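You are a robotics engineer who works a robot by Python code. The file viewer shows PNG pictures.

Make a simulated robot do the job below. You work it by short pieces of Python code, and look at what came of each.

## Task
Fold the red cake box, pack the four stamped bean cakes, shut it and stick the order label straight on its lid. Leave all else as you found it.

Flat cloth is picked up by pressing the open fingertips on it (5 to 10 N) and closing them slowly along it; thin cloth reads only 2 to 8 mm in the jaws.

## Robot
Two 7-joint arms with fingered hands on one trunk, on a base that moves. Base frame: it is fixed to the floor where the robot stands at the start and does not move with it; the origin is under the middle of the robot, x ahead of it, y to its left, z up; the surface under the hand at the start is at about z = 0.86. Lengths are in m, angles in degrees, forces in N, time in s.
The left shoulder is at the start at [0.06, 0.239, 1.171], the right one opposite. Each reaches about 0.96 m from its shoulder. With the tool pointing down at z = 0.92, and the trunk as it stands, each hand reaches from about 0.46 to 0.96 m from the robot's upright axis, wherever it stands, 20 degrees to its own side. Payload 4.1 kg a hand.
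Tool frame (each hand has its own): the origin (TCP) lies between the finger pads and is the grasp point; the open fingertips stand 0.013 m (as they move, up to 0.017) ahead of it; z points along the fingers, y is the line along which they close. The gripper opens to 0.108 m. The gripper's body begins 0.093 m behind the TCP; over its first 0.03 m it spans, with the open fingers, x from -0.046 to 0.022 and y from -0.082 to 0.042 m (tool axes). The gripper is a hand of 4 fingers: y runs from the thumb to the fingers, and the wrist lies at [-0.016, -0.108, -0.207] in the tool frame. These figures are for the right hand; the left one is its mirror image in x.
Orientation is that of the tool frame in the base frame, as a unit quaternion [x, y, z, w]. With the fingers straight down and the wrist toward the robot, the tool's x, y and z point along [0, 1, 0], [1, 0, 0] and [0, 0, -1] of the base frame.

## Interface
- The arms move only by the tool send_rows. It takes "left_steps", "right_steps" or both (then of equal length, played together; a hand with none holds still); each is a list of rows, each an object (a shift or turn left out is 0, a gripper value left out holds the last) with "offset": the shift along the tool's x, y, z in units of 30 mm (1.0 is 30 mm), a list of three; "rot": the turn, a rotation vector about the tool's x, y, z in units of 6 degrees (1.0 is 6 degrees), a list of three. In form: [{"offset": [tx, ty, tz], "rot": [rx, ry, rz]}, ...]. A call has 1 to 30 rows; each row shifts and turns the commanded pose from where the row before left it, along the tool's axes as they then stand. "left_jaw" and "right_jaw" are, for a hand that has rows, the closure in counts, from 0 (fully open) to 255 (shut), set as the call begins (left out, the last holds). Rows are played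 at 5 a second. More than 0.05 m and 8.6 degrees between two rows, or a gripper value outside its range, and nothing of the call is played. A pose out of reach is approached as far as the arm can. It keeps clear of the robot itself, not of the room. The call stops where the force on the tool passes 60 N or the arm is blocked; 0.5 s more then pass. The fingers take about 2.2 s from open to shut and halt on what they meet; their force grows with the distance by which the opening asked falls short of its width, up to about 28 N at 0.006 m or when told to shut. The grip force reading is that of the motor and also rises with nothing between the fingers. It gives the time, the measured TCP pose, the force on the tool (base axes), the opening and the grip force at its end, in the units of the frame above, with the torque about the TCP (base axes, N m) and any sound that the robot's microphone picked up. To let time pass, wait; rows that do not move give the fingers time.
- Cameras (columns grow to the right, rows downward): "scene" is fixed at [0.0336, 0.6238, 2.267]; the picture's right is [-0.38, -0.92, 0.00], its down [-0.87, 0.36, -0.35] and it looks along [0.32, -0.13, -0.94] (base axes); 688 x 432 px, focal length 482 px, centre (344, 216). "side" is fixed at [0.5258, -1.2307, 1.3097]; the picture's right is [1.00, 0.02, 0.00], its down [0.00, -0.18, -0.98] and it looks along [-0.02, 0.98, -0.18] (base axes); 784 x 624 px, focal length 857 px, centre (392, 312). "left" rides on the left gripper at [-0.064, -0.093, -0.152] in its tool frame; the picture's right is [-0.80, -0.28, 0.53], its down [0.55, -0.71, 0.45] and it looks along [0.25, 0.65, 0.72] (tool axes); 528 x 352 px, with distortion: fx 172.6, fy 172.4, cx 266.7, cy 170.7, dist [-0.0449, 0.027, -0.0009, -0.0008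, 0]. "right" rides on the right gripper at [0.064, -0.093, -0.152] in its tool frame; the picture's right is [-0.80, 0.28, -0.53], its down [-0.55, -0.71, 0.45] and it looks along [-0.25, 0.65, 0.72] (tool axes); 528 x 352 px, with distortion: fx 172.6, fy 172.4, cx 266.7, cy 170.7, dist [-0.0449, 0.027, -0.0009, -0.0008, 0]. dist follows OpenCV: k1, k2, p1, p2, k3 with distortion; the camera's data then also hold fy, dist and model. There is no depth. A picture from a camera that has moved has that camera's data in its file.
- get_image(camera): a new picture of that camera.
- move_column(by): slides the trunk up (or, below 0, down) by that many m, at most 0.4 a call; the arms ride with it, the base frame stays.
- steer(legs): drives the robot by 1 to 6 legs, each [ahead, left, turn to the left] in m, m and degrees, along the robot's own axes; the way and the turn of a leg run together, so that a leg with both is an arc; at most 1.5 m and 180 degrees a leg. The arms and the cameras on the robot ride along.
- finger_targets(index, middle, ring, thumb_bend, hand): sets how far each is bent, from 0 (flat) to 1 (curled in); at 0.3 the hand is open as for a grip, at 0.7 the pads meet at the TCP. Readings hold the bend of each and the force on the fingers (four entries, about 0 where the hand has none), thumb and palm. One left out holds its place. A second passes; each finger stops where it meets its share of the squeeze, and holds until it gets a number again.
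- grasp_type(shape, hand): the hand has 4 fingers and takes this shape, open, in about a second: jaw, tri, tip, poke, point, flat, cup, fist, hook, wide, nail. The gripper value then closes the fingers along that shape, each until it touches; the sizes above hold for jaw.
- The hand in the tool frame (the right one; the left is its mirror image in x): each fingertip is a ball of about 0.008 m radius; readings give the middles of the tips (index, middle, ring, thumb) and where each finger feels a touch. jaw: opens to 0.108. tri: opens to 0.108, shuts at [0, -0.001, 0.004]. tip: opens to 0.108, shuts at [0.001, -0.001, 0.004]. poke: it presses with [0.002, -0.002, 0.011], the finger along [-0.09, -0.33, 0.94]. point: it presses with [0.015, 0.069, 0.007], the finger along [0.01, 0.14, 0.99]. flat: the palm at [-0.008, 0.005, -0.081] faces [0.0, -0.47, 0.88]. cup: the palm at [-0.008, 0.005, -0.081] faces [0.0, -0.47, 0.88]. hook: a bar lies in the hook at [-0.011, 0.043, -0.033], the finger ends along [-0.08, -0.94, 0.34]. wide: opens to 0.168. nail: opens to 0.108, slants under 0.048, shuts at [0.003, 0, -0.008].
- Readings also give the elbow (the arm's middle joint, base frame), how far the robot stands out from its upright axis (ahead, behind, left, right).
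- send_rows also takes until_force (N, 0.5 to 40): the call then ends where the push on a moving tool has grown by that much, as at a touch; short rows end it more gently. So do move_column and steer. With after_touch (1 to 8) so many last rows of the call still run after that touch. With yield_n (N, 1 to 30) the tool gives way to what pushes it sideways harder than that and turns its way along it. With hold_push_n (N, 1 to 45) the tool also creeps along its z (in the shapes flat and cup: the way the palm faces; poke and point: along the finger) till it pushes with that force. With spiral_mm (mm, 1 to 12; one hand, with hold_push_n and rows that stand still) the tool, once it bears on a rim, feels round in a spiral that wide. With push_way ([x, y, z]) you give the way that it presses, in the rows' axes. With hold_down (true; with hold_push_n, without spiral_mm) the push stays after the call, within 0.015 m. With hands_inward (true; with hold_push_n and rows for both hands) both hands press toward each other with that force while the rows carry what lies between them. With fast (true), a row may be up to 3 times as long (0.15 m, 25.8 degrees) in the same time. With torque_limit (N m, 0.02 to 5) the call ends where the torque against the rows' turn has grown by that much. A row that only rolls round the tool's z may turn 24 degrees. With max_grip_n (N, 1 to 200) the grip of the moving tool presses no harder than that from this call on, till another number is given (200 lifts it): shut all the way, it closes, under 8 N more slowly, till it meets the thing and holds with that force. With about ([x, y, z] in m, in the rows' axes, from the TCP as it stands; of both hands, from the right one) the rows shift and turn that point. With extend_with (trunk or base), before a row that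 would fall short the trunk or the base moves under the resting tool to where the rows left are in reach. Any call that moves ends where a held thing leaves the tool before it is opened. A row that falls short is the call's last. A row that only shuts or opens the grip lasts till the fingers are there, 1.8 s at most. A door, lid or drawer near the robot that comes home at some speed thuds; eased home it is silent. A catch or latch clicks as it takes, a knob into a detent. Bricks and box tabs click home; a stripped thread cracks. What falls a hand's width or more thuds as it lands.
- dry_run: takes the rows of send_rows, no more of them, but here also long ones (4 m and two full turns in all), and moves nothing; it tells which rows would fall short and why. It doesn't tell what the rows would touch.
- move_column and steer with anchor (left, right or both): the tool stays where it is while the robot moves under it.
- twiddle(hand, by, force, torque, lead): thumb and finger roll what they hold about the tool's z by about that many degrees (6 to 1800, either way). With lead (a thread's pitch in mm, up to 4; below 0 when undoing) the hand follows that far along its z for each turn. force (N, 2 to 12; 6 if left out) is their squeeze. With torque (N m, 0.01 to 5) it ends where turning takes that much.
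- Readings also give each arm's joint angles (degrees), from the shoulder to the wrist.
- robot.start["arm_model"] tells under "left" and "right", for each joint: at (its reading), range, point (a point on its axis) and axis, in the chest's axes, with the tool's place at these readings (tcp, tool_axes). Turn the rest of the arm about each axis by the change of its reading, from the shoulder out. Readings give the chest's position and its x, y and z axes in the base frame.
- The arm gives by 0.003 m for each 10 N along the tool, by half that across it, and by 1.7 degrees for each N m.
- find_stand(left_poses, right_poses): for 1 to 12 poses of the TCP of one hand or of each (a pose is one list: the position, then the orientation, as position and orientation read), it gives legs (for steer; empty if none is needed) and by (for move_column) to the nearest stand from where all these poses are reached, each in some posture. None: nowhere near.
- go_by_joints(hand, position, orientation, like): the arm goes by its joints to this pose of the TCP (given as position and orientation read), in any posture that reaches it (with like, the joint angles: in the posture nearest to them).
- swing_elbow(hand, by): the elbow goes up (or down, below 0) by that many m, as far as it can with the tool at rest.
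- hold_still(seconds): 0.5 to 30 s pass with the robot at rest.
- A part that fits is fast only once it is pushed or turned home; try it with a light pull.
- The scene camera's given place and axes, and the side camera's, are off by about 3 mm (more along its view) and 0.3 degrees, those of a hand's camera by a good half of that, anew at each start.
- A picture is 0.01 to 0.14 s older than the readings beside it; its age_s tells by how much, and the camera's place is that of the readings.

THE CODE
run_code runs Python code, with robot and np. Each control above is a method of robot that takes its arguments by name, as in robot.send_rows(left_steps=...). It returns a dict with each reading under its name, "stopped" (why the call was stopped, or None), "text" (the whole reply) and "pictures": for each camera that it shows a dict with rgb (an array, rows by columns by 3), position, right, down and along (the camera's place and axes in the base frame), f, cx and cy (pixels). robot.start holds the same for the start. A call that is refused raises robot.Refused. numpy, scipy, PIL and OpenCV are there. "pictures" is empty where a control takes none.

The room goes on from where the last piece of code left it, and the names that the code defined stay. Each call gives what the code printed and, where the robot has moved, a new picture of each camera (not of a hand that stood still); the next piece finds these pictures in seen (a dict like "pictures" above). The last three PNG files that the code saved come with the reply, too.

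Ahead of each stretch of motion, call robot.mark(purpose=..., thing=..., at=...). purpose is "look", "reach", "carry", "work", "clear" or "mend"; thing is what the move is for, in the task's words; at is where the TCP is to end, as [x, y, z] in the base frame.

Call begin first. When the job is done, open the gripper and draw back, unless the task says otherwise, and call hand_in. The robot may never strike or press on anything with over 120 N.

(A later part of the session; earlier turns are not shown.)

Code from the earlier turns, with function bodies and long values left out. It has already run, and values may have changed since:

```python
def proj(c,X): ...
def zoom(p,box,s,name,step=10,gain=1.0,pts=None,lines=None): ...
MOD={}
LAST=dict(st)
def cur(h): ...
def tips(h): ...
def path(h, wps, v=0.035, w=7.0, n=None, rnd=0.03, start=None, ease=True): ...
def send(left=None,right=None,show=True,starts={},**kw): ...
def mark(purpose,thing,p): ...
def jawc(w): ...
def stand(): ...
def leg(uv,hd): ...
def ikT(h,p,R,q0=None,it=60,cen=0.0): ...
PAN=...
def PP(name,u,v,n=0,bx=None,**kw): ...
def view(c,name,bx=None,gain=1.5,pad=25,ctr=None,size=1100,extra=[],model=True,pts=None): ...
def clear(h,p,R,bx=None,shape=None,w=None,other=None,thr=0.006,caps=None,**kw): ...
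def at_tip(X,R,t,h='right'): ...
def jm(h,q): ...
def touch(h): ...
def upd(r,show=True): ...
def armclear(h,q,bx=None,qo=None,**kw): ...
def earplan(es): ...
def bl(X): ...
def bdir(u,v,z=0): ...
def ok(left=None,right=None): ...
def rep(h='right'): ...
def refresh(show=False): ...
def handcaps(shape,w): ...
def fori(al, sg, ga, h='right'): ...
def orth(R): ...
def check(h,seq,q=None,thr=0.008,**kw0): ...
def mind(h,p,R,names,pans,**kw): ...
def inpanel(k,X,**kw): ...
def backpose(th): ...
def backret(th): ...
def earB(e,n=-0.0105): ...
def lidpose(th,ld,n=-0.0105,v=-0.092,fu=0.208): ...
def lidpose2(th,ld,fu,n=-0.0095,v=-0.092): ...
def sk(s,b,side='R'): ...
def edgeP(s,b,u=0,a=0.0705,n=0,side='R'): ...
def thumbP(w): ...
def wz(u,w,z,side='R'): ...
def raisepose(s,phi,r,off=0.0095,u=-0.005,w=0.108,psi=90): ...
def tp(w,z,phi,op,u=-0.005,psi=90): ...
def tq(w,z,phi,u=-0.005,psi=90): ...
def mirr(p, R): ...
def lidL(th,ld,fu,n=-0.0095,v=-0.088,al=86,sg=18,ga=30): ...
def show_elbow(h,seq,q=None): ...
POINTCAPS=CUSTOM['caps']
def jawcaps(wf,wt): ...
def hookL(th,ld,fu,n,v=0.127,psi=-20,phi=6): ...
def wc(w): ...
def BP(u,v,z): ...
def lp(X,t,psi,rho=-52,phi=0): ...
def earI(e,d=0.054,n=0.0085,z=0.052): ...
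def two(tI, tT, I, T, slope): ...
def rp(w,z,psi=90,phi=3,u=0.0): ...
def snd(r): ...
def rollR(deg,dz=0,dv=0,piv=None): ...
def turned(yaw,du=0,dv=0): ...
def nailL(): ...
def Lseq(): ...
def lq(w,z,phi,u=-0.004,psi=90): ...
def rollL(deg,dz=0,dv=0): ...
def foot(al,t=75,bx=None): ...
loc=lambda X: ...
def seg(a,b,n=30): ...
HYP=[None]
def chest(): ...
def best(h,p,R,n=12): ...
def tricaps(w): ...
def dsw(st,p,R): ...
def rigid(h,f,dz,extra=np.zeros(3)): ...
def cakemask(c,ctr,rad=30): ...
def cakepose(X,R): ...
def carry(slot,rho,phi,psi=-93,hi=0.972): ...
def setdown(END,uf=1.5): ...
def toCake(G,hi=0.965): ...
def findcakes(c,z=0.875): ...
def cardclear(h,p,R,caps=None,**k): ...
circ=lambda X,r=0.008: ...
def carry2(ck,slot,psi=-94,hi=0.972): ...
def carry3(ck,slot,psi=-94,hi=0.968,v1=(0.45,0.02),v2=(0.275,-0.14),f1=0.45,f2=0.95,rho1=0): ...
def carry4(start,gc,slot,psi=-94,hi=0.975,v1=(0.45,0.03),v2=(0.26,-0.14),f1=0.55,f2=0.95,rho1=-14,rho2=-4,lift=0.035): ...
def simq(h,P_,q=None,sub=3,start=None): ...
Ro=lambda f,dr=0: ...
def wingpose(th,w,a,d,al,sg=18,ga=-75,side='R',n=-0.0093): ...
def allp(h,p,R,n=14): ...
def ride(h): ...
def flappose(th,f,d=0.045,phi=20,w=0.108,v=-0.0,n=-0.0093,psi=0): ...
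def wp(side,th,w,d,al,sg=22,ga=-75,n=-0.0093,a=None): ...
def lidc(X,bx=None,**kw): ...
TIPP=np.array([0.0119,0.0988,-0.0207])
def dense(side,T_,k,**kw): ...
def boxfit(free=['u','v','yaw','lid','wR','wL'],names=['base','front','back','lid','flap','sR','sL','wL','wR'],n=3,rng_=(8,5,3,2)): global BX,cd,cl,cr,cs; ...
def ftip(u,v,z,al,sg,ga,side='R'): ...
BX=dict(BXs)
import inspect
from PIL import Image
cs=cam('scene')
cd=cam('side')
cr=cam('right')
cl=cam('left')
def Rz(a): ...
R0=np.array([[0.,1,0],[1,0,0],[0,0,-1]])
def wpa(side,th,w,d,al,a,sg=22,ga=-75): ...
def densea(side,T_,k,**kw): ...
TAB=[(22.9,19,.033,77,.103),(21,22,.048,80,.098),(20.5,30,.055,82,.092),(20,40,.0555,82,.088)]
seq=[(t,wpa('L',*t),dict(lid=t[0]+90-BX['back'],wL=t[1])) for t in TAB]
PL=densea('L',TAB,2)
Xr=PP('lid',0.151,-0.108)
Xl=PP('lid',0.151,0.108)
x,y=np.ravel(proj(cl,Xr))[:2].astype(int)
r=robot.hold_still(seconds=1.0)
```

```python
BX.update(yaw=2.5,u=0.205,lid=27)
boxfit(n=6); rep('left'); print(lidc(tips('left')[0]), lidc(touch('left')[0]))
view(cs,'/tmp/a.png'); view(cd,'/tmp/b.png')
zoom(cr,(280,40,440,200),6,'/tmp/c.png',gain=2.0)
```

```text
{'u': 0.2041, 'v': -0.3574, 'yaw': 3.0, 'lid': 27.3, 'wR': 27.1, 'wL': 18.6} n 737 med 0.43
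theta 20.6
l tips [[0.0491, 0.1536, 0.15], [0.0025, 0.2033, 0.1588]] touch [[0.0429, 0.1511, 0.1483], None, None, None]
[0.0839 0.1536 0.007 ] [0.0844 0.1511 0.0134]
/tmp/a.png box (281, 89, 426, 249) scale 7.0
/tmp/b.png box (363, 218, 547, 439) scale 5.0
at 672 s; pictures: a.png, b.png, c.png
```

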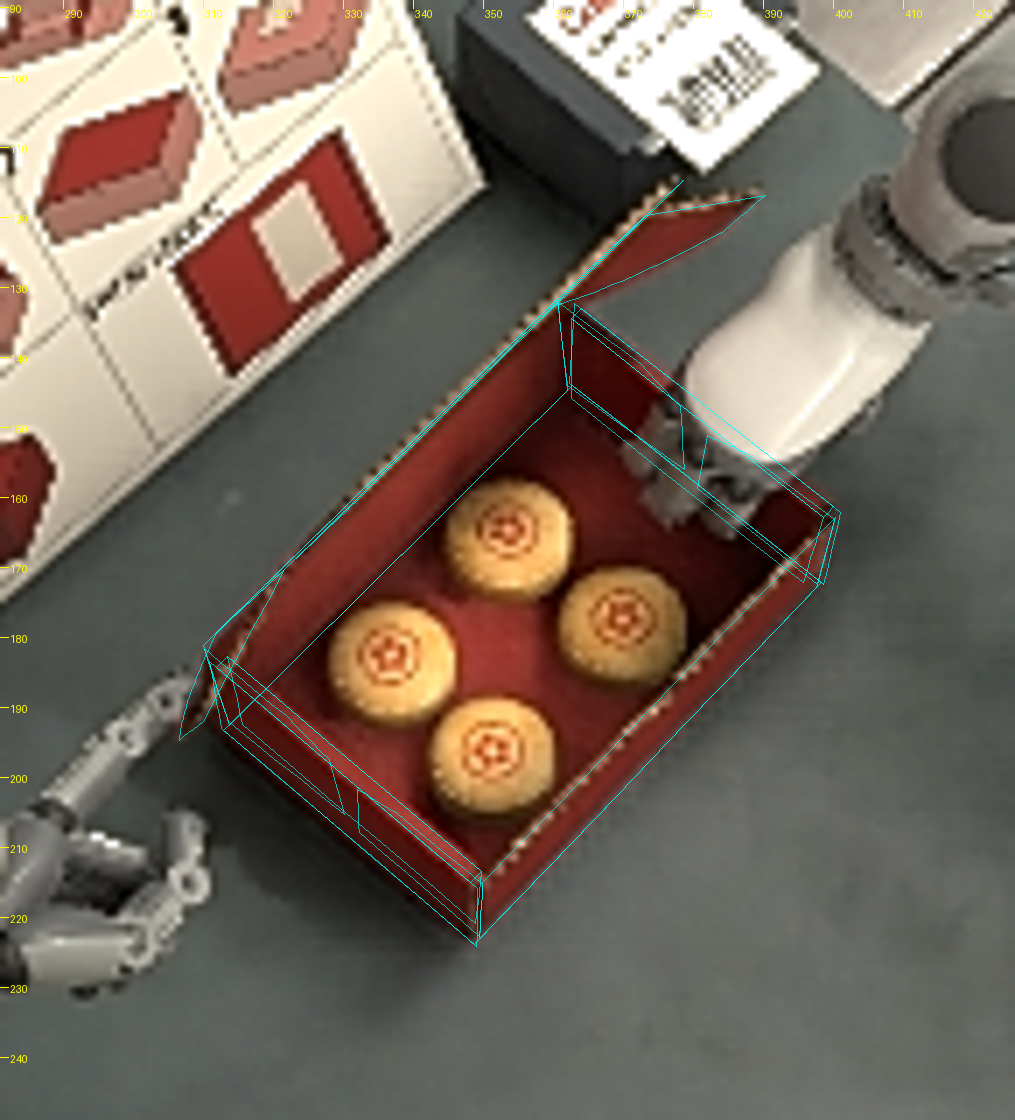

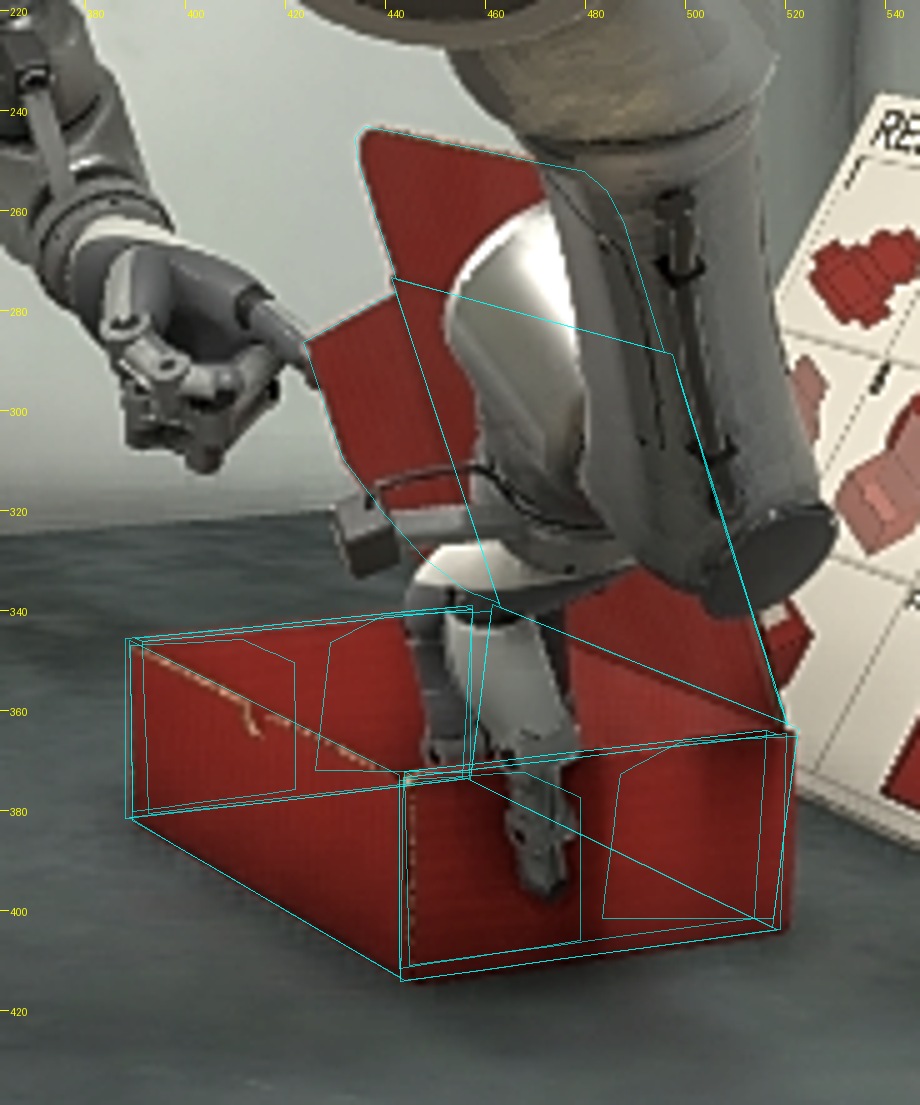

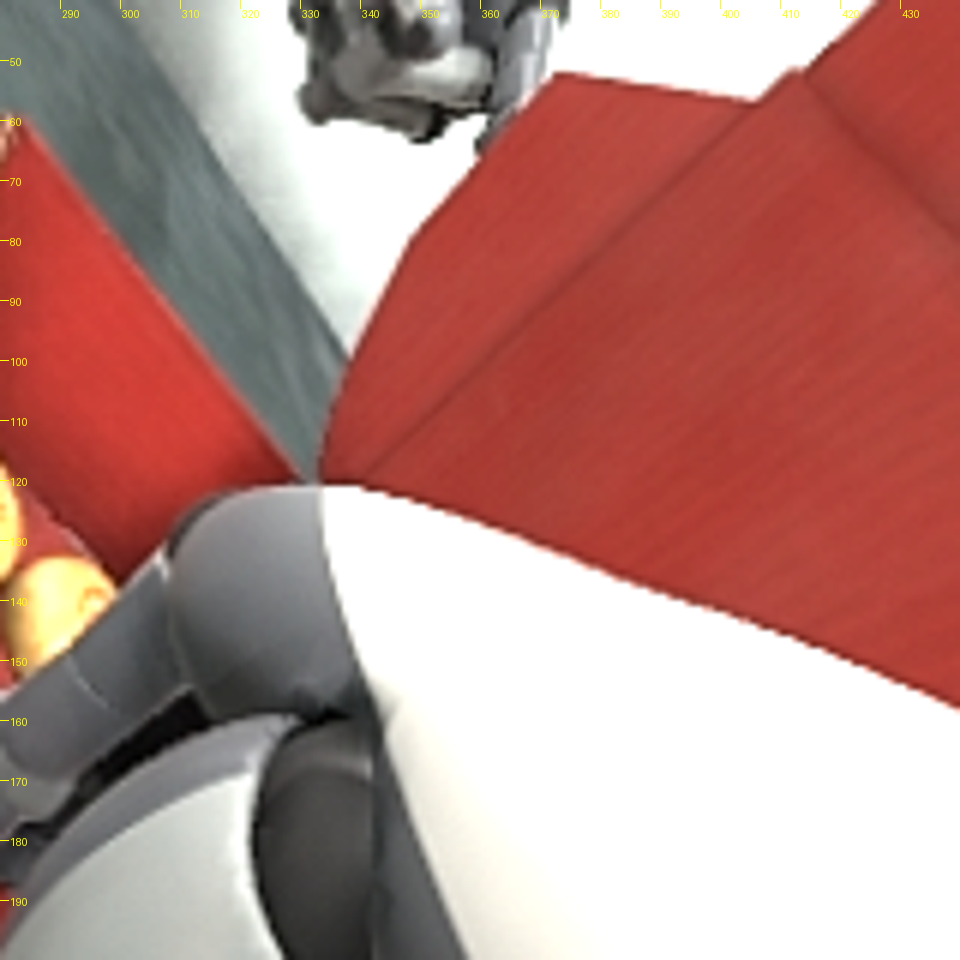

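```python
FD=np.array([0,0.727,0.687])
def edgeW(side,th,w,al=8,sg=22,ga=-80,a=0.104,s=0.02,r=0.0085,bias=0.):
    kw=dict(lid=th+90-BX['back'],wR=w,wL=w)
    E=PP('wR',0.151+a,-0.172,-0.001,**kw); ah=PP('wR',0.161+a,-0.172,-0.001,**kw)-E
    R=orth(fori(al,sg,ga)); d=R@FD; m=np.cross(d,ah); m/=np.linalg.norm(m)
    if m@(Rz(BX['yaw'])@[0,-1,0])<0: m=-m
    pr=at_tip(E+m*(r-bias)+s*d,R,TIPP)
    return pr if side=='R' else mirr(*pr)
def edgeF(side,th,f,al=25,sg=-10,ga=-15,v=-0.01,s=0.02,r=0.0085,bias=0.):
    kw=dict(lid=th+90-BX['back'],flap=f)
    E=PP('flap',0.368,v,-0.001,**kw); ah=Rz(BX['yaw'])@[0,1.,0]
    R=orth(fori(al,sg,ga)); d=R@FD; m=np.cross(d,ah); m/=np.linalg.norm(m)
    if m[2]<0: m=-m
    pr=at_tip(E+m*(r-bias)+s*d,R,TIPP)
    return pr if side=='R' else mirr(*pr)
print(stand())
```

```text
(array([-0.3884, -0.3519]), np.float64(-8.33))
at 672 s; pictures: none, as the robot has not moved
```

```python
BXk=dict(BX); BX.update(yaw=0.0,u=0.2107,v=-0.358)
def show(h,lab,pr,q,**kw):
    q,e,pts=ikT(h,*pr,q,it=60,cen=0.02)
    print(lab,jm(h,q),'ERR %.3f'%e if e>0.001 else '',q.round(0).astype(int),'elb',pts[3].round(2),'wr',pts[5].round(2)); return q
for st in [(-0.54,-0.352,-8.33),(-0.58,-0.352,-8.33)]:
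    HYP[0]=(*st,1.22); print(st)
    q=np.array(LAST['left_joint angles'])
    for f in (0,45,82,100): q=show('left','flap %d'%f,edgeF('L',9,f),q)
    for w in (8,45,80): q=show('left','wing %d'%w,edgeW('L',10,w),q)
    for th,al in ((15,25),(35,45),(55,55)): q=show('left','drive %d'%th,wp('L',th,97,.045,al,sg=25,a=0.1),q)
    q=q*0+np.array([20,70,-16,106,131,-64,12])*[-1,1,-1,1,-1,1,-1]
    print(MOD['right']['rng'].tolist(),MOD['left']['rng'].tolist())
    q=np.array(LAST['right_joint angles'])
    q=show('right','pinch',cur('right'),q)
    for w in (28,45,80): q=show('right','wing %d'%w,edgeW('R',10,w),q)
    for th,al in ((15,25),(35,45),(55,55)): q=show('right','drive %d'%th,wp('R',th,97,.045,al,sg=25,a=0.1),q)
HYP[0]=None; BX.update(BXk)
```

```text
(-0.54, -0.352, -8.33)
flap 0 j4:41  [ 31  23 -25 103  -4 -34  52] elb [-0.19 -0.05  0.93] wr [ 0.04 -0.22  1.1 ]
flap 45 j4:35  [ 24  22 -25 109  -9 -34  52] elb [-0.23 -0.04  0.91] wr [-0.   -0.22  1.07]
flap 82 j4:37  [ 19  19 -25 107 -13 -29  52] elb [-0.27 -0.05  0.89] wr [-0.01 -0.22  1.03]
flap 100 j4:40  [ 18  18 -25 104 -15 -26  52] elb [-0.27 -0.05  0.88] wr [-0.01 -0.22  1.01]
wing 8 j2:32  [ 25   9  -2 112  10 -68  88] elb [-0.24 -0.11  0.89] wr [ 0.02 -0.15  1.11]
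wing 45 j4:27  [ 21   8  -6 117   6 -70  91] elb [-0.26 -0.11  0.88] wr [-0.01 -0.16  1.1 ]
wing 80 j4:25  [ 20   6 -11 119   1 -70  95] elb [-0.27 -0.13  0.87] wr [-0.03 -0.2   1.1 ]
drive 15 j4:21  [ 20  21  -9 123  29 -72  84] elb [-0.26 -0.03  0.89] wr [-0.01 -0.13  1.11]
drive 35 j4:25  [ 17  34  -5 119  62 -65  64] elb [-0.27  0.05  0.93] wr [ 0.01 -0.06  1.08]
drive 55 j4:32  [ 16  38  -5 112  78 -63  48] elb [-0.27  0.08  0.94] wr [ 0.04 -0.03  1.05]
[[-66.0, 170.0], [-23.0, 147.0], [-147.0, 147.0], [2.0, 144.0], [-164.0, 164.0], [-115.0, 115.0], [-172.0, 172.0]] [[-66.0, 170.0], [-23.0, 147.0], [-147.0, 147.0], [2.0, 144.0], [-164.0, 164.0], [-115.0, 115.0], [-172.0, 172.0]]
pinch j3:42  [  83   33 -105   56  -27   40   87] elb [-0.13 -0.74  1.21] wr [ 0.15 -0.58  1.1 ]
wing 28 j7:27  [ 50  37 -59 102   8 -48 145] elb [-0.23 -0.81  1.04] wr [ 0.   -0.56  1.1 ]
wing 45 j7:36  [ 44  32 -51 105   8 -52 136] elb [-0.24 -0.78  1.  ] wr [-0.01 -0.55  1.1 ]
wing 80 j4:38  [ 40  24 -47 106   4 -58 130] elb [-0.25 -0.74  0.96] wr [-0.03 -0.52  1.1 ]
drive 15 j4:34  [ 44  36 -49 110  30 -47 112] elb [-0.25 -0.81  1.02] wr [-0.01 -0.58  1.11]
drive 35 j4:37  [ 53  51 -62 107  71 -25  79] elb [-0.25 -0.87  1.11] wr [ 0.01 -0.66  1.08]
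drive 55 j4:45  [ 54  50 -60  99 105 -30  41] elb [-0.25 -0.87  1.11] wr [ 0.04 -0.69  1.05]
(-0.58, -0.352, -8.33)
flap 0 j2:45  [ 35  22 -23  95  -1 -30  49] elb [-0.21 -0.06  0.95] wr [ 0.04 -0.22  1.1 ]
flap 45 j4:42  [ 28  21 -24 102  -6 -31  50] elb [-0.25 -0.05  0.92] wr [-0.   -0.22  1.07]
flap 82 j2:41  [ 23  18 -24 100 -10 -26  50] elb [-0.28 -0.06  0.9 ] wr [-0.01 -0.22  1.03]
flap 100 j2:40  [ 22  17 -23  97 -11 -23  50] elb [-0.29 -0.07  0.89] wr [-0.01 -0.22  1.01]
wing 8 j2:32  [ 29   9   1 104  11 -65  86] elb [-0.25 -0.12  0.91] wr [ 0.02 -0.15  1.11]
wing 45 j2:31  [ 25   8  -3 110   7 -67  89] elb [-0.28 -0.12  0.89] wr [-0.01 -0.16  1.1 ]
wing 80 j2:29  [ 24   6  -8 112   2 -67  93] elb [-0.29 -0.13  0.89] wr [-0.03 -0.2   1.1 ]
drive 15 j4:29  [ 24  20  -7 115  30 -70  81] elb [-0.27 -0.04  0.91] wr [-0.01 -0.13  1.11]
drive 35 j4:33  [ 22  33  -5 111  63 -65  60] elb [-0.28  0.04  0.93] wr [ 0.01 -0.06  1.08]
drive 55 j4:40  [ 21  37  -5 104  79 -65  44] elb [-0.28  0.06  0.95] wr [ 0.04 -0.03  1.05]
[[-66.0, 170.0], [-23.0, 147.0], [-147.0, 147.0], [2.0, 144.0], [-164.0, 164.0], [-115.0, 115.0], [-172.0, 172.0]] [[-66.0, 170.0], [-23.0, 147.0], [-147.0, 147.0], [2.0, 144.0], [-164.0, 164.0], [-115.0, 115.0], [-172.0, 172.0]]
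pinch j4:36  [  82   25 -104   38  -23   49   82] elb [-0.16 -0.69  1.18] wr [ 0.15 -0.58  1.1 ]
wing 28 j7:26  [ 55  36 -62  93  11 -42 146] elb [-0.24 -0.79  1.06] wr [ 0.   -0.56  1.1 ]
wing 45 j7:36  [ 49  31 -53  96  10 -47 136] elb [-0.26 -0.77  1.02] wr [-0.01 -0.55  1.1 ]
wing 80 j7:42  [ 44  23 -48  98   7 -53 130] elb [-0.27 -0.73  0.98] wr [-0.03 -0.52  1.1 ]
drive 15 j4:42  [ 49  36 -52 102  34 -42 111] elb [-0.26 -0.8   1.04] wr [-0.01 -0.58  1.11]
drive 35 j4:45  [ 61  49 -68  99  83 -21  71] elb [-0.26 -0.86  1.14] wr [ 0.01 -0.66  1.08]
drive 55 j5:55  [ 56  45 -57  89 109 -35  35] elb [-0.26 -0.84  1.1 ] wr [ 0.04 -0.69  1.05]
at 672 s; pictures: none, as the robot has not moved
```

```python
BXk=dict(BX); BX.update(yaw=0.0,u=0.2107,v=-0.358)
def run(h,items,q,start,kw0={}):
    prev=start
    for lab,pr,kw in items:
        P_=path(h,[pr],start=prev,ease=False)
        o=simq(h,P_,q=q,start=prev); q,e,pts=o[-1]; prev=pr
        lo,hi=MOD[h]['rng'].T
        mm=min(np.minimum(x[0]-lo,hi-x[0]).min() for x in o); em=max(x[1] for x in o)
        print(lab,'minmargin %.0f'%mm,'ERR %.3f'%em if em>0.002 else '',q.round(0).astype(int),'elb',pts[3].round(2),armclear(h,q,**kw).split('other')[0],'|',clear(h,*pr,caps=POINTCAPS,thr=0.004,other=(np.array([0,0,2.]),R0),**kw).split('|')[0])
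    return q
def K(th,**k): return dict(lid=th+90-BX['back'],**k)
Lout=ftip(0.075,-0.215,0.19,75,18,-70,side='L')
for st in [(-0.55,-0.352,-8.33,1.22),(-0.55,-0.352,-8.33,1.28)]:
    HYP[0]=None
    print(st)
    q=run('left',[('out',Lout,K(9,wL=8))],np.array(LAST['left_joint angles']),cur('left'))
    HYP[0]=st
    L2=(Lout[0]+[st[0]+0.3884,0,st[3]-1.22],Lout[1])
    it=[('stage',ftip(0.0,-0.06,0.34,40,-5,-35,side='L'),K(9,wL=8))]+[('flap %d'%f,edgeF('L',9,f,al=35,ga=-25),K(9,flap=f,wL=8)) for f in (0,45,82,100)]
    it+=[('up',edgeF('L',9,45,al=35,ga=-25,bias=-0.02),K(9,flap=50,wL=8)),('side',ftip(0.03,-0.2,0.25,20,10,-60,side='L'),K(9,flap=50,wL=8))]
    it+=[('wing %d'%w,edgeW('L',10,w),K(10,wL=w,flap=50)) for w in (8,45,80)]
    it+=[('drive %d'%th,wp('L',th,97,.045,al,sg=25,a=0.1),K(th,wL=97,flap=50)) for th,al in ((15,25),(35,45),(55,55))]
    q=run('left',it,q,L2)
HYP[0]=None; BX.update(BXk)
```

```text
(-0.55, -0.352, -8.33, 1.22)
out minmargin 30  [ 20  70 -10  97 134 -67   6] elb [-0.11  0.21  1.11] arm: table 182 box 268(wL)  | 
stage minmargin 24  [ 28  47 -23 119  37 -30  57] elb [-0.22  0.1   1.  ] arm: table 81 box 224(sL)  | 
flap 0 minmargin 29  [ 33  30 -26 101  19 -25  48] elb [-0.19 -0.01  0.96] arm: table 29 box 122(sL)  | i2-flap -0, i3-flap 2, 
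flap 45 minmargin 36  [ 26  28 -25 108  14 -26  48] elb [-0.23 -0.01  0.93] arm: table 16 box 132(sL)  | i2-flap 0, i3-flap 2, 
flap 82 minmargin 37  [ 22  26 -26 106  12 -22  46] elb [-0.26 -0.01  0.91] arm: table 24 box 116(sL)  | i2-flap 1, i3-flap 2, 
flap 100 minmargin 40  [ 21  25 -26 104  12 -19  45] elb [-0.26 -0.01  0.9 ] arm: table 27 box 102(sL)  | i2-flap 0, i3-flap -1, 
up minmargin 34  [ 27  28 -25 110  14 -29  49] elb [-0.22 -0.    0.93] arm: table 17 box 148(sL)  | 
side minmargin 22  [ 18  35  -6 122  31 -54  75] elb [-0.27  0.06  0.93] arm: table 52 box 243(sL)  | 
wing 8 minmargin 24  [ 25  16  -7 110  11 -65  96] elb [-0.24 -0.07  0.9 ] arm: table 6 box 164(sL)  | i2-wL 0, i3-wL 2, 
wing 45 minmargin 28  [ 22  13  -9 116   7 -67  97] elb [-0.26 -0.08  0.89] arm: table 22 box 182(sL)  | i2-wL 1, i3-wL 2, 
wing 80 minmargin 27  [ 21  10 -13 117   1 -69  99] elb [-0.27 -0.11  0.88] arm: table 30 box 188(sL)  | i2-wL 1, i3-wL 2, 
drive 15 minmargin 23  [ 21  23 -10 121  29 -69  86] elb [-0.26 -0.02  0.9 ] arm: table 25 box 201(flap)  | i3-wL 1, 
drive 35 minmargin 24  [ 18  35  -6 117  62 -63  63] elb [-0.27  0.06  0.93] arm: table 52 box 194(flap)  | i3-wL 1, 
drive 55 minmargin 30  [ 17  38  -5 110  78 -64  47] elb [-0.27  0.07  0.94] arm: table 60 box 192(flap)  | i3-wL 1, 
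(-0.55, -0.352, -8.33, 1.28)
out minmargin 30  [ 20  70 -10  97 134 -67   6] elb [-0.11  0.21  1.11] arm: table 182 box 268(wL)  | 
stage minmargin 26  [ 23  42 -22 116  37 -27  49] elb [-0.24  0.08  1.03] arm: table 113 box 231(sL)  | 
flap 0 minmargin 32  [ 29  25 -24  97  22 -19  39] elb [-0.21 -0.03  0.99] arm: table 66 box 129(sL)  | i2-flap -0, i3-flap 2, 
flap 45 minmargin 41  [ 22  23 -24 103  17 -20  38] elb [-0.26 -0.03  0.96] arm: table 61 box 134(sL)  | i2-flap 0, i3-flap 2, 
flap 82 minmargin 42  [ 18  22 -25 101  16 -15  36] elb [-0.28 -0.03  0.95] arm: table 69 box 115(sL)  | i2-flap 1, i3-flap 2, 
flap 100 minmargin 45  [ 18  22 -26  98  17 -12  35] elb [-0.28 -0.03  0.95] arm: table 66 box 101(sL)  | i2-flap 0, i3-flap -1, 
up minmargin 38  [ 22  24 -23 106  17 -23  40] elb [-0.25 -0.02  0.96] arm: table 61 box 152(sL)  | 
side minmargin 26  [ 13  28  -4 118  31 -49  66] elb [-0.3   0.03  0.96] arm: table 93 box 247(sL)  | 
wing 8 minmargin 28  [ 21   8  -2 105   9 -59  86] elb [-0.27 -0.11  0.94] arm: table 54 box 170(sL)  | i2-wL 0, i3-wL 2, 
wing 45 minmargin 28  [ 17   5  -5 111   5 -60  87] elb [-0.3  -0.12  0.93] arm: table 72 box 184(sL)  | i2-wL 1, i3-wL 2, 
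wing 80 minmargin 24  [ 16   1  -8 112   0 -60  88] elb [-0.32 -0.15  0.92] arm: table 84 box 187(sL)  | i2-wL 1, i3-wL 2, 
drive 15 minmargin 28  [ 16  16  -8 116  27 -65  76] elb [-0.29 -0.05  0.94] arm: table 72 box 202(flap)  | i3-wL 1, 
drive 35 minmargin 28  [ 14  29  -5 112  61 -62  55] elb [-0.3   0.03  0.97] arm: table 91 box 192(flap)  | i3-wL 1, 
drive 55 minmargin 36  [ 15  33  -5 104  77 -63  38] elb [-0.29  0.05  0.98] arm: table 96 box 190(flap)  | i3-wL 1,
at 672 s; pictures: none, as the robot has not moved
```

```python
BXk=dict(BX); BX.update(yaw=1.0,u=0.209,v=-0.358)
pr_,Rr_=cur('right')
Rup=(pr_+[-0.012,-0.004,0.075],Rr_)
for st in [(-0.54,-0.352,-8.33,1.31)]:
    HYP[0]=None
    qr=run('right',[('up',Rup,K(10,wL=8))],np.array(LAST['right_joint angles']),cur('right'))
    ql=run('left',[('out',Lout,K(9,wL=8))],np.array(LAST['left_joint angles']),cur('left'))
    HYP[0]=st; sh=np.array([st[0]+0.3884,0,st[3]-1.22])
    R2=(Rup[0]+sh,Rup[1]); L2=(Lout[0]+sh,Lout[1])
    print('tipR',bl(R2[0]+R2[1]@TIPP),'tipL',bl(L2[0]+L2[1]@(TIPP*[-1,1,1])))
    for al,ga in ((35,-25),(25,-10),(45,-10)):
        print('RIGHT',al,ga)
        it=[('stage',ftip(-0.02,-0.03,0.335,al+5,-5,ga),K(9,wL=8))]+[('flap %d'%f,edgeF('R',9,f,al=al,ga=ga),K(9,flap=f,wL=8)) for f in (0,45,82,100)]
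        it+=[('up',edgeF('R',9,45,al=al,ga=ga,bias=-0.02),K(9,flap=50,wL=8)),('side',ftip(0.0,-0.19,0.26,15,10,-55),K(9,flap=50,wL=8))]
        it+=[('wing %d'%w,edgeW('R',10,w),K(10,wR=w,flap=50)) for w in (28,45,80)]
        it+=[('drive %d'%th,wp('R',th,97,.045,a_,sg=25,a=0.1),K(th,wR=97,flap=50)) for th,a_ in ((15,25),(35,45),(55,55))]
        q=run('right',it,qr,R2)
    print('LEFT')
    it=[('wait',edgeW('L',10,8,bias=-0.02),K(10,wL=8))]+[('wing %d'%w,edgeW('L',10,w),K(10,wL=w,flap=50)) for w in (8,45,80)]
    it+=[('drive %d'%th,wp('L',th,97,.045,al,sg=25,a=0.1),K(th,wL=97,flap=50)) for th,al in ((15,25),(35,45),(55,55))]
    q=run('left',it,ql,L2)
HYP[0]=None; BX.update(BXk)
```

```text
up minmargin 29  [  99   54 -118  103  -33   18  102] elb [-0.04 -0.82  1.34] arm: table 234 box 129(wR)  | 
out minmargin 30  [ 20  70 -10  97 134 -67   6] elb [-0.11  0.21  1.11] arm: table 182 box 266(wL)  | 
tipR [-0.197  -0.0158  0.2248] tipL [-0.0711  0.2163  0.28  ]
RIGHT 35 -25
stage minmargin 34  [ 46  38 -59  96 -16  -7 100] elb [-0.25 -0.82  1.12] arm: table 181 box 189(sR)  | 
flap 0 minmargin 40  [ 44  17 -47  70 -21   3  89] elb [-0.22 -0.69  1.06] arm: table 127 box 84(sR)  | i2-flap -0, i3-flap 2, 
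flap 45 minmargin 41  [ 37  18 -46  78 -24   0  88] elb [-0.26 -0.71  1.03] arm: table 101 box 102(sR)  | i2-flap 0, i3-flap 2, 
flap 82 minmargin 38  [ 32  15 -43  76 -26   4  83] elb [-0.29 -0.69  1.01] arm: table 62 box 103(sR)  | i2-flap 1, i3-flap 2, 
flap 100 minmargin 35  [ 31  12 -42  72 -26   8  81] elb [-0.29 -0.67  1.  ] arm: table 43 box 96(sR)  | i2-flap 0, i3-flap -1, 
up minmargin 38  [ 38  20 -48  82 -24  -3  90] elb [-0.25 -0.72  1.04] arm: table 119 box 114(sR)  | 
side minmargin 36  [ 35  42 -50 108   1 -33 112] elb [-0.31 -0.85  1.08] arm: table 182 box 246(sR)  | 
wing 28 minmargin 38  [ 35  24 -45  93   5 -41 125] elb [-0.28 -0.75  1.03] arm: table 132 box 164(sR)  | i2-wR 1, i3-wR 2, 
wing 45 minmargin 46  [ 33  23 -45  96   3 -43 125] elb [-0.29 -0.74  1.03] arm: table 129 box 173(sR)  | i2-wR 1, i3-wR 2, 
wing 80 minmargin 43  [ 32  20 -47  98  -2 -46 126] elb [-0.29 -0.72  1.01] arm: table 122 box 182(sR)  | i2-wR 1, i3-wR 2, 
drive 15 minmargin 42  [ 40  36 -57 102  23 -34 113] elb [-0.27 -0.81  1.08] arm: table 171 box 199(flap)  | i3-wR 1, 
drive 35 minmargin 43  [ 62  50 -89  98  59  -1  92] elb [-0.22 -0.86  1.22] arm: table 163 box 195(flap)  | i3-wR 1, 
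drive 55 minmargin 27  [  77   44 -120   87   56   26  102] elb [-0.18 -0.82  1.28] arm: table 117 box 198(flap)  | i3-wR 1, 
RIGHT 25 -10
stage minmargin 33  [ 54  42 -71  99 -34 -26 112] elb [-0.22 -0.83  1.16] arm: table 186 box 197(sR)  | 
flap 0 minmargin 43  [ 47  20 -53  71 -57 -13 117] elb [-0.21 -0.71  1.08] arm: table 129 box 87(sR)  | i2-flap 0, i3-flap 2, 
flap 45 minmargin 45  [ 42  23 -56  79 -58 -18 115] elb [-0.24 -0.73  1.06] arm: table 102 box 102(sR)  | i2-flap 1, i3-flap 2, 
flap 82 minmargin 41  [ 35  18 -47  75 -75 -11 123] elb [-0.27 -0.71  1.02] arm: table 64 box 99(sR)  | i2-flap 1, i3-flap 2, 
flap 100 minmargin 29  [ 35  18 -46  71 -94  -9 143] elb [-0.27 -0.71  1.02] arm: table 56 box 93(sR)  | i2-flap 0, i3-flap -1, 
up minmargin 41  [ 44  25 -58  82 -50 -21 111] elb [-0.23 -0.74  1.07] arm: table 121 box 116(sR)  | 
side minmargin 37  [ 40  47 -59 107  -7 -31 127] elb [-0.3  -0.87  1.12] arm: table 174 box 246(sR)  | 
wing 28 minmargin 33  [ 40  30 -55  93   1 -39 139] elb [-0.26 -0.78  1.07] arm: table 145 box 162(sR)  | i2-wR 1, i3-wR 2, 
wing 45 minmargin 33  [ 39  30 -55  95  -1 -41 139] elb [-0.27 -0.77  1.06] arm: table 142 box 170(sR)  | i2-wR 1, i3-wR 2, 
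wing 80 minmargin 32  [ 37  26 -56  97  -4 -45 140] elb [-0.27 -0.76  1.05] arm: table 138 box 179(sR)  | i2-wR 1, i3-wR 2, 
drive 15 minmargin 35  [ 47  40 -67 101  16 -29 129] elb [-0.25 -0.83  1.12] arm: table 159 box 198(flap)  | i3-wR 1, 
drive 35 minmargin 45  [ 62  49 -92  94  33   3 118] elb [-0.22 -0.86  1.22] arm: table 138 box 193(flap)  | i3-wR 1, 
drive 55 minmargin 39  [  69   46 -108   83   33   23  119] elb [-0.2  -0.84  1.24] arm: table 102 box 197(flap)  | i3-wR 1, 
RIGHT 45 -10
stage minmargin 35  [ 51  40 -62  88 -12   8  86] elb [-0.23 -0.82  1.15] arm: table 187 box 190(sR)  | 
flap 0 minmargin 44  [ 50  21 -53  64 -12  14  73] elb [-0.2  -0.71  1.1 ] arm: table 133 box 88(sR)  | i2-flap -0, i3-flap 1, m1-flap 2, m2-flap 3, r1-flap -6, r2-flap -5, 
flap 45 minmargin 45  [ 43  23 -52  73 -15  10  72] elb [-0.24 -0.73  1.06] arm: table 108 box 96(sR)  | i2-flap 1, i3-flap 2, 
flap 82 minmargin 44  [ 38  21 -50  71 -16  13  68] elb [-0.26 -0.72  1.04] arm: table 69 box 91(sR)  | i2-flap 1, i3-flap 2, 
flap 100 minmargin 41  [ 38  18 -49  67 -16  16  65] elb [-0.26 -0.71  1.03] arm: table 50 box 84(sR)  | i2-flap 0, i3-flap 0, 
up minmargin 44  [ 44  25 -52  77 -15   8  74] elb [-0.23 -0.74  1.07] arm: table 126 box 109(sR)  | m1-flap 3, r1-flap -1, 
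side minmargin 35  [ 32  39 -46 109   5 -35 104] elb [-0.32 -0.83  1.07] arm: table 181 box 247(sR)  | 
wing 28 minmargin 38  [ 33  21 -41  94   6 -43 118] elb [-0.28 -0.73  1.02] arm: table 124 box 166(sR)  | i2-wR 1, i3-wR 2, 
wing 45 minmargin 43  [ 31  20 -41  96   4 -44 118] elb [-0.29 -0.72  1.01] arm: table 122 box 175(sR)  | i2-wR 1, i3-wR 2, 
wing 80 minmargin 39  [ 29  16 -42  98  -1 -47 120] elb [-0.3 -0.7  1. ] arm: table 118 box 184(sR)  | i2-wR 1, i3-wR 2, 
drive 15 minmargin 42  [ 37  33 -51 102  26 -38 106] elb [-0.28 -0.79  1.06] arm: table 159 box 199(flap)  | i3-wR 1, 
drive 35 minmargin 42  [ 58  49 -80  99  74  -9  75] elb [-0.23 -0.86  1.2 ] arm: table 176 box 195(flap)  | i3-wR 1, 
drive 55 minmargin 50  [ 50  44 -62  88 114 -30  23] elb [-0.24 -0.85  1.16] arm: table 133 box 188(flap)  | i3-wR 1, 
LEFT
wait minmargin 32  [ 18  28 -20 105   6 -48 113] elb [-0.27  0.01  0.99] arm: table 94 box 159(sL)  | 
wing 8 minmargin 39  [ 18  26 -21 105   4 -49 113] elb [-0.26 -0.    0.99] arm: table 88 box 156(sL)  | i2-wL 0, i3-wL 2, 
wing 45 minmargin 34  [ 14  23 -22 110  -1 -51 114] elb [-0.29 -0.01  0.97] arm: table 94 box 176(sL)  | i2-wL 1, i3-wL 2, 
wing 80 minmargin 33  [ 14  19 -25 111  -6 -53 115] elb [-0.3  -0.04  0.96] arm: table 92 box 185(sL)  | i2-wL 1, i3-wL 2, 
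drive 15 minmargin 29  [ 16  37 -29 115  20 -47 104] elb [-0.28  0.06  1.02] arm: table 119 box 200(flap)  | i3-wL 1, 
drive 35 minmargin 29  [ 22  58 -42 112  55 -23  81] elb [-0.26  0.15  1.12] arm: table 175 box 196(flap)  | i3-wL 1, 
drive 55 minmargin 34  [ 32  65 -53 105 103 -17  37] elb [-0.22  0.16  1.18] arm: table 135 box 190(flap)  | i3-wL 1,
at 672 s; pictures: none, as the robot has not moved
```

```python
pl_,Rl_=cur('left'); pr_,Rr_=cur('right')
La=(pl_+[0.040,0.012,0.008],Rl_)
BXk=dict(BX); BX.update(yaw=1.0,u=0.209,v=-0.358)
Lout=ftip(0.075,-0.212,0.17,70,18,-72,side='L')
BX.update(BXk)
PL=path('left',[La,Lout],v=0.014,rnd=0.015)
print(len(PL),ok(left=PL))
mark('clear','red cake box: ease off the left wing and let go of the wall',Lout[0])
r=send(left=PL[:4],show=False); print(r['stopped'])
Rup=(pr_+[-0.012,-0.004,0.075],Rr_)
PR=[(pr_+[0,0,0.0005],Rr_)]*3+path('right',[Rup],v=0.02)
r=send(left=PL[4:],right=PR,right_jaw=jawc(0.045),max_grip_n=200); snd(r)
BX.update(wL=8,lid=17,yaw=1.5)
boxfit(); rep('left'); rep('right')
view(cs,'/tmp/a.png'); view(cd,'/tmp/b.png')
```

```text
6 True
None
t 675.7 stopped: None
  > left joints allow a turn about the tool's z of: [90.0, -170.0]
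  > right joints allow a turn about the tool's z of: [150.0, -360.0]
l p [ 0.1863 -0.1098  1.0136] ang [-24.8  -3.9 -64.6] F [0.2 0.3 0. ] w 0.0507 ff [0.1, 0.1, 0.0, 0.1, 0.0, 0.0] q [ 13  72  -9 105 132 -56  11] elb [-0.14  0.22  1.12]
r p [ 0.1714 -0.4767  0.975 ] ang [ 85.    2.  -12.4] F [ 0.7  0.6 -0.7] w 0.0462 ff [0.0, 0.1, 0.0, 0.1, 0.0, 0.1] q [  99   55 -118  104  -33   17  102] elb [-0.04 -0.83  1.35]
[] None None
{'u': 0.2116, 'v': -0.3562, 'yaw': -0.5, 'lid': 18.4, 'wR': 27.0, 'wL': 10.4} n 680 med 0.45
theta 11.7
l tips [[0.0681, 0.2111, 0.1684], [0.0143, 0.2488, 0.1734]] touch []
r tips [[-0.0453, -0.0897, 0.1085], [-0.0386, -0.1522, 0.1103]] touch []
/tmp/a.png box (272, 80, 424, 247) scale 6.5
/tmp/b.png box (368, 212, 549, 438) scale 5.0
at 676 s; pictures: scene, right, left, side, a.png, b.png
```

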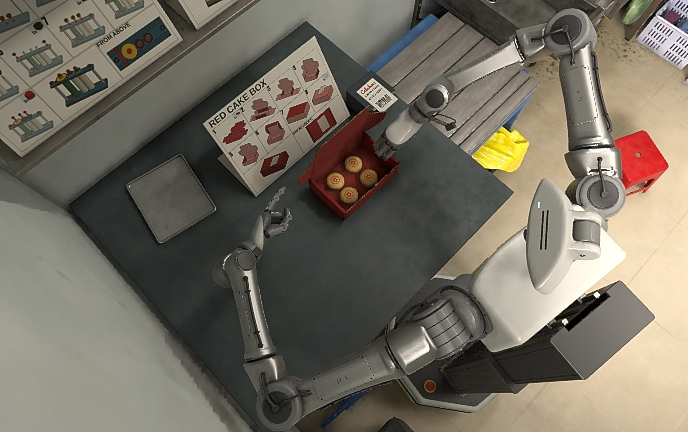

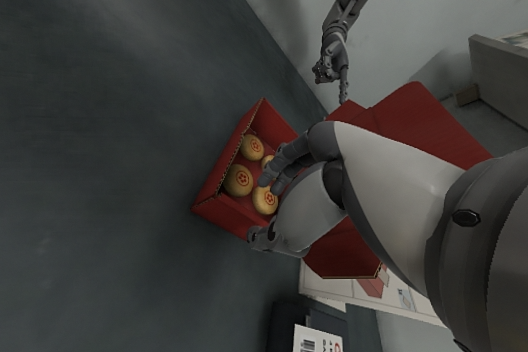

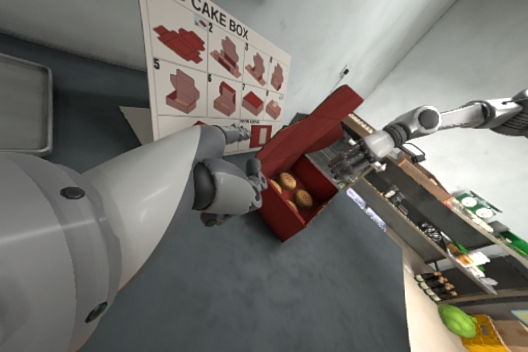

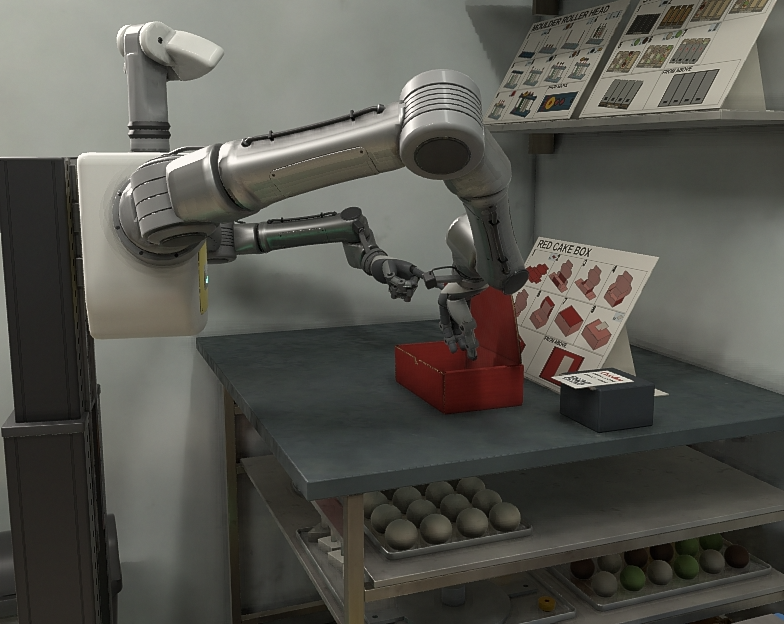

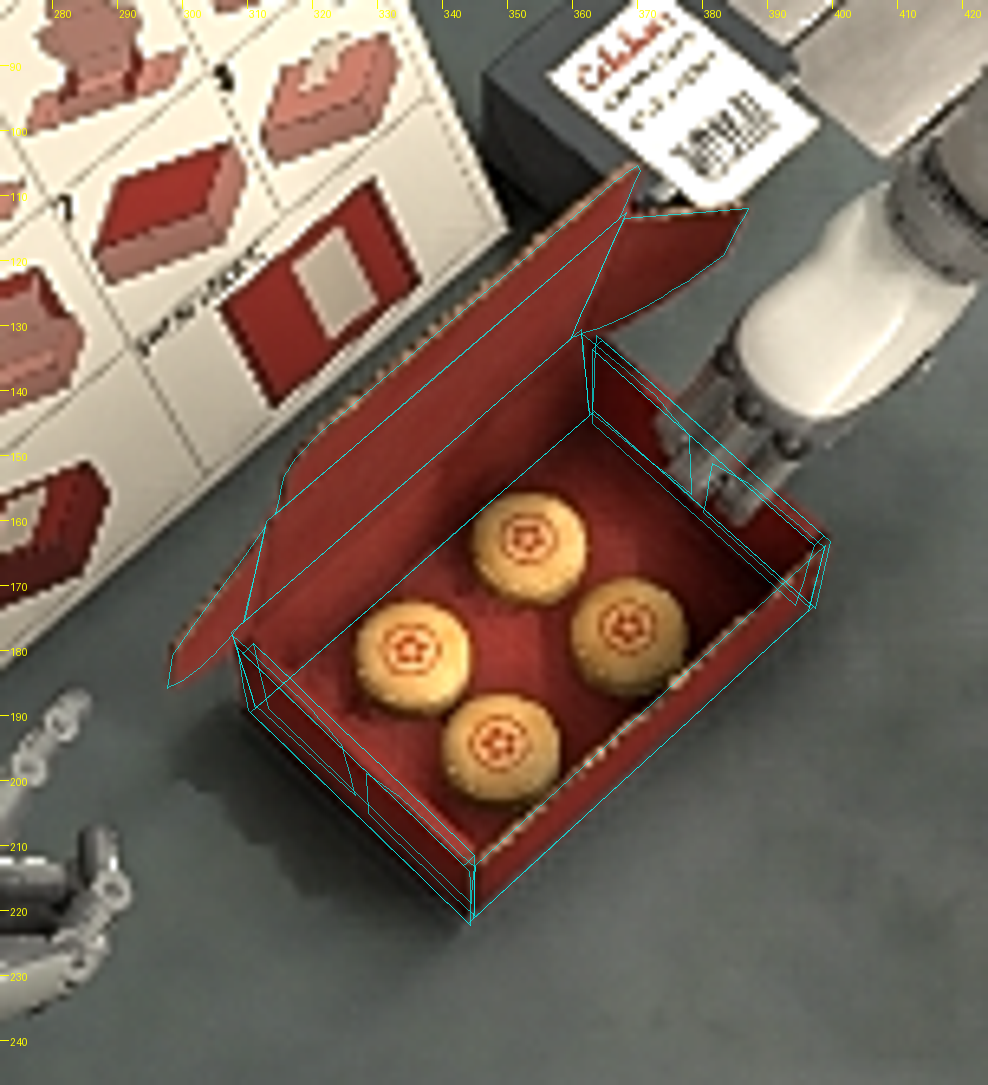

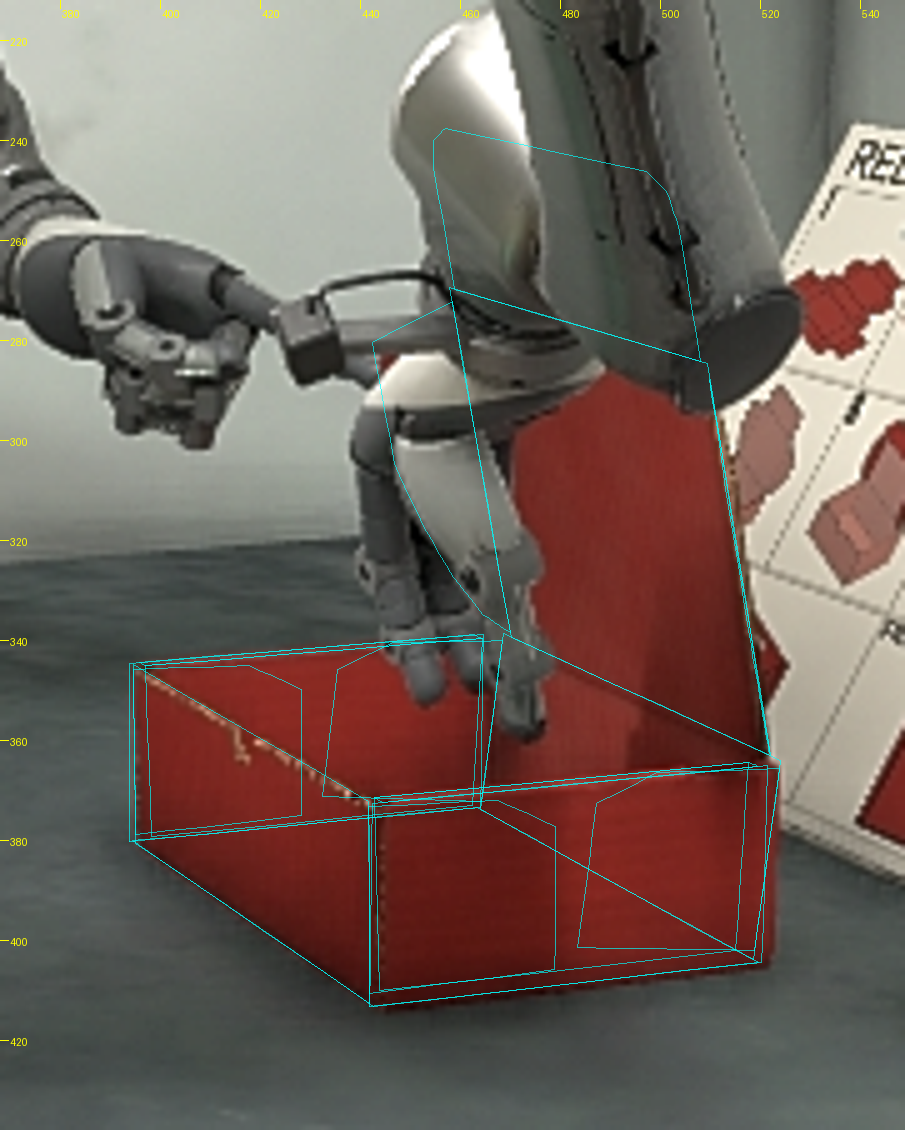

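```python
tgtF=edgeF('R',11,0,al=30,ga=-35,bias=-0.015)
mark('reach','red cake box: front flap of the lid',tgtF[0])
r=robot.move_column(by=0.09); upd(r,False); print(r['stopped'])
L_=leg((-0.54,-0.356),-8.33); print(L_)
r=robot.steer(legs=[L_]); upd(r,False); print(r['stopped'])
r=robot.finger_targets(index=0.04,middle=0.95,ring=0.95,thumb_bend=0.95,hand='right'); upd(r); snd(r)
print(stand(),LAST['chest position'],LAST['right_bend'],LAST['right_fingertips'])
boxfit(free=['u','v','yaw','lid','wR','wL','flap']); rep('left'); rep('right')
view(cs,'/tmp/a.png'); view(cd,'/tmp/b.png')
```

```text
None
[-0.14940178072746368, -0.026006292099794968, 0.0]
None
t 680.4 stopped: None
l p [ 0.0363 -0.1135  1.1031] ang [-25.4  -3.  -65. ] F [-0.  -0.3 -0.2] w 0.0507 ff [0.0, 0.0, 0.1, 0.0, 0.1, 0.0] q [ 12  72  -9 105 133 -56  11] elb [-0.3   0.22  1.2 ]
r p [ 0.0242 -0.4803  1.0655] ang [ 85.2   1.9 -12.5] F [-0.2 -0.5 -0.8] w 0.0372 ff [0.0, 0.0, 0.1, 0.1, 0.1, 0.0] q [ 100   55 -118  104  -33   17  102] elb [-0.19 -0.83  1.43]
[] None None
(array([-0.5326, -0.3539]), np.float64(-8.23)) [-0.0721, 0.0848, 1.3104] [0.18, 0.81, 0.79, 0.97] [[0.011, 0.0828, -0.0094], [-0.011, -0.0114, -0.0204], [-0.0272, -0.0112, -0.0198], [0.0115, 0.0334, -0.0268]]
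{'u': 0.2135, 'v': -0.3577, 'yaw': -0.5, 'lid': 19.1, 'wR': 27.3, 'wL': 10.7, 'flap': -0.0} n 702 med 0.44
theta 12.4
l tips [[-0.0838, 0.208, 0.2586], [-0.1378, 0.2455, 0.2631]] touch []
r tips [[-0.1953, -0.0412, 0.2134], [-0.2029, -0.0907, 0.2287]] touch []
/tmp/a.png box (272, 80, 424, 246) scale 6.5
/tmp/b.png box (370, 213, 550, 438) scale 5.0
at 680 s; pictures: scene, right, left, side, a.png, b.png
```

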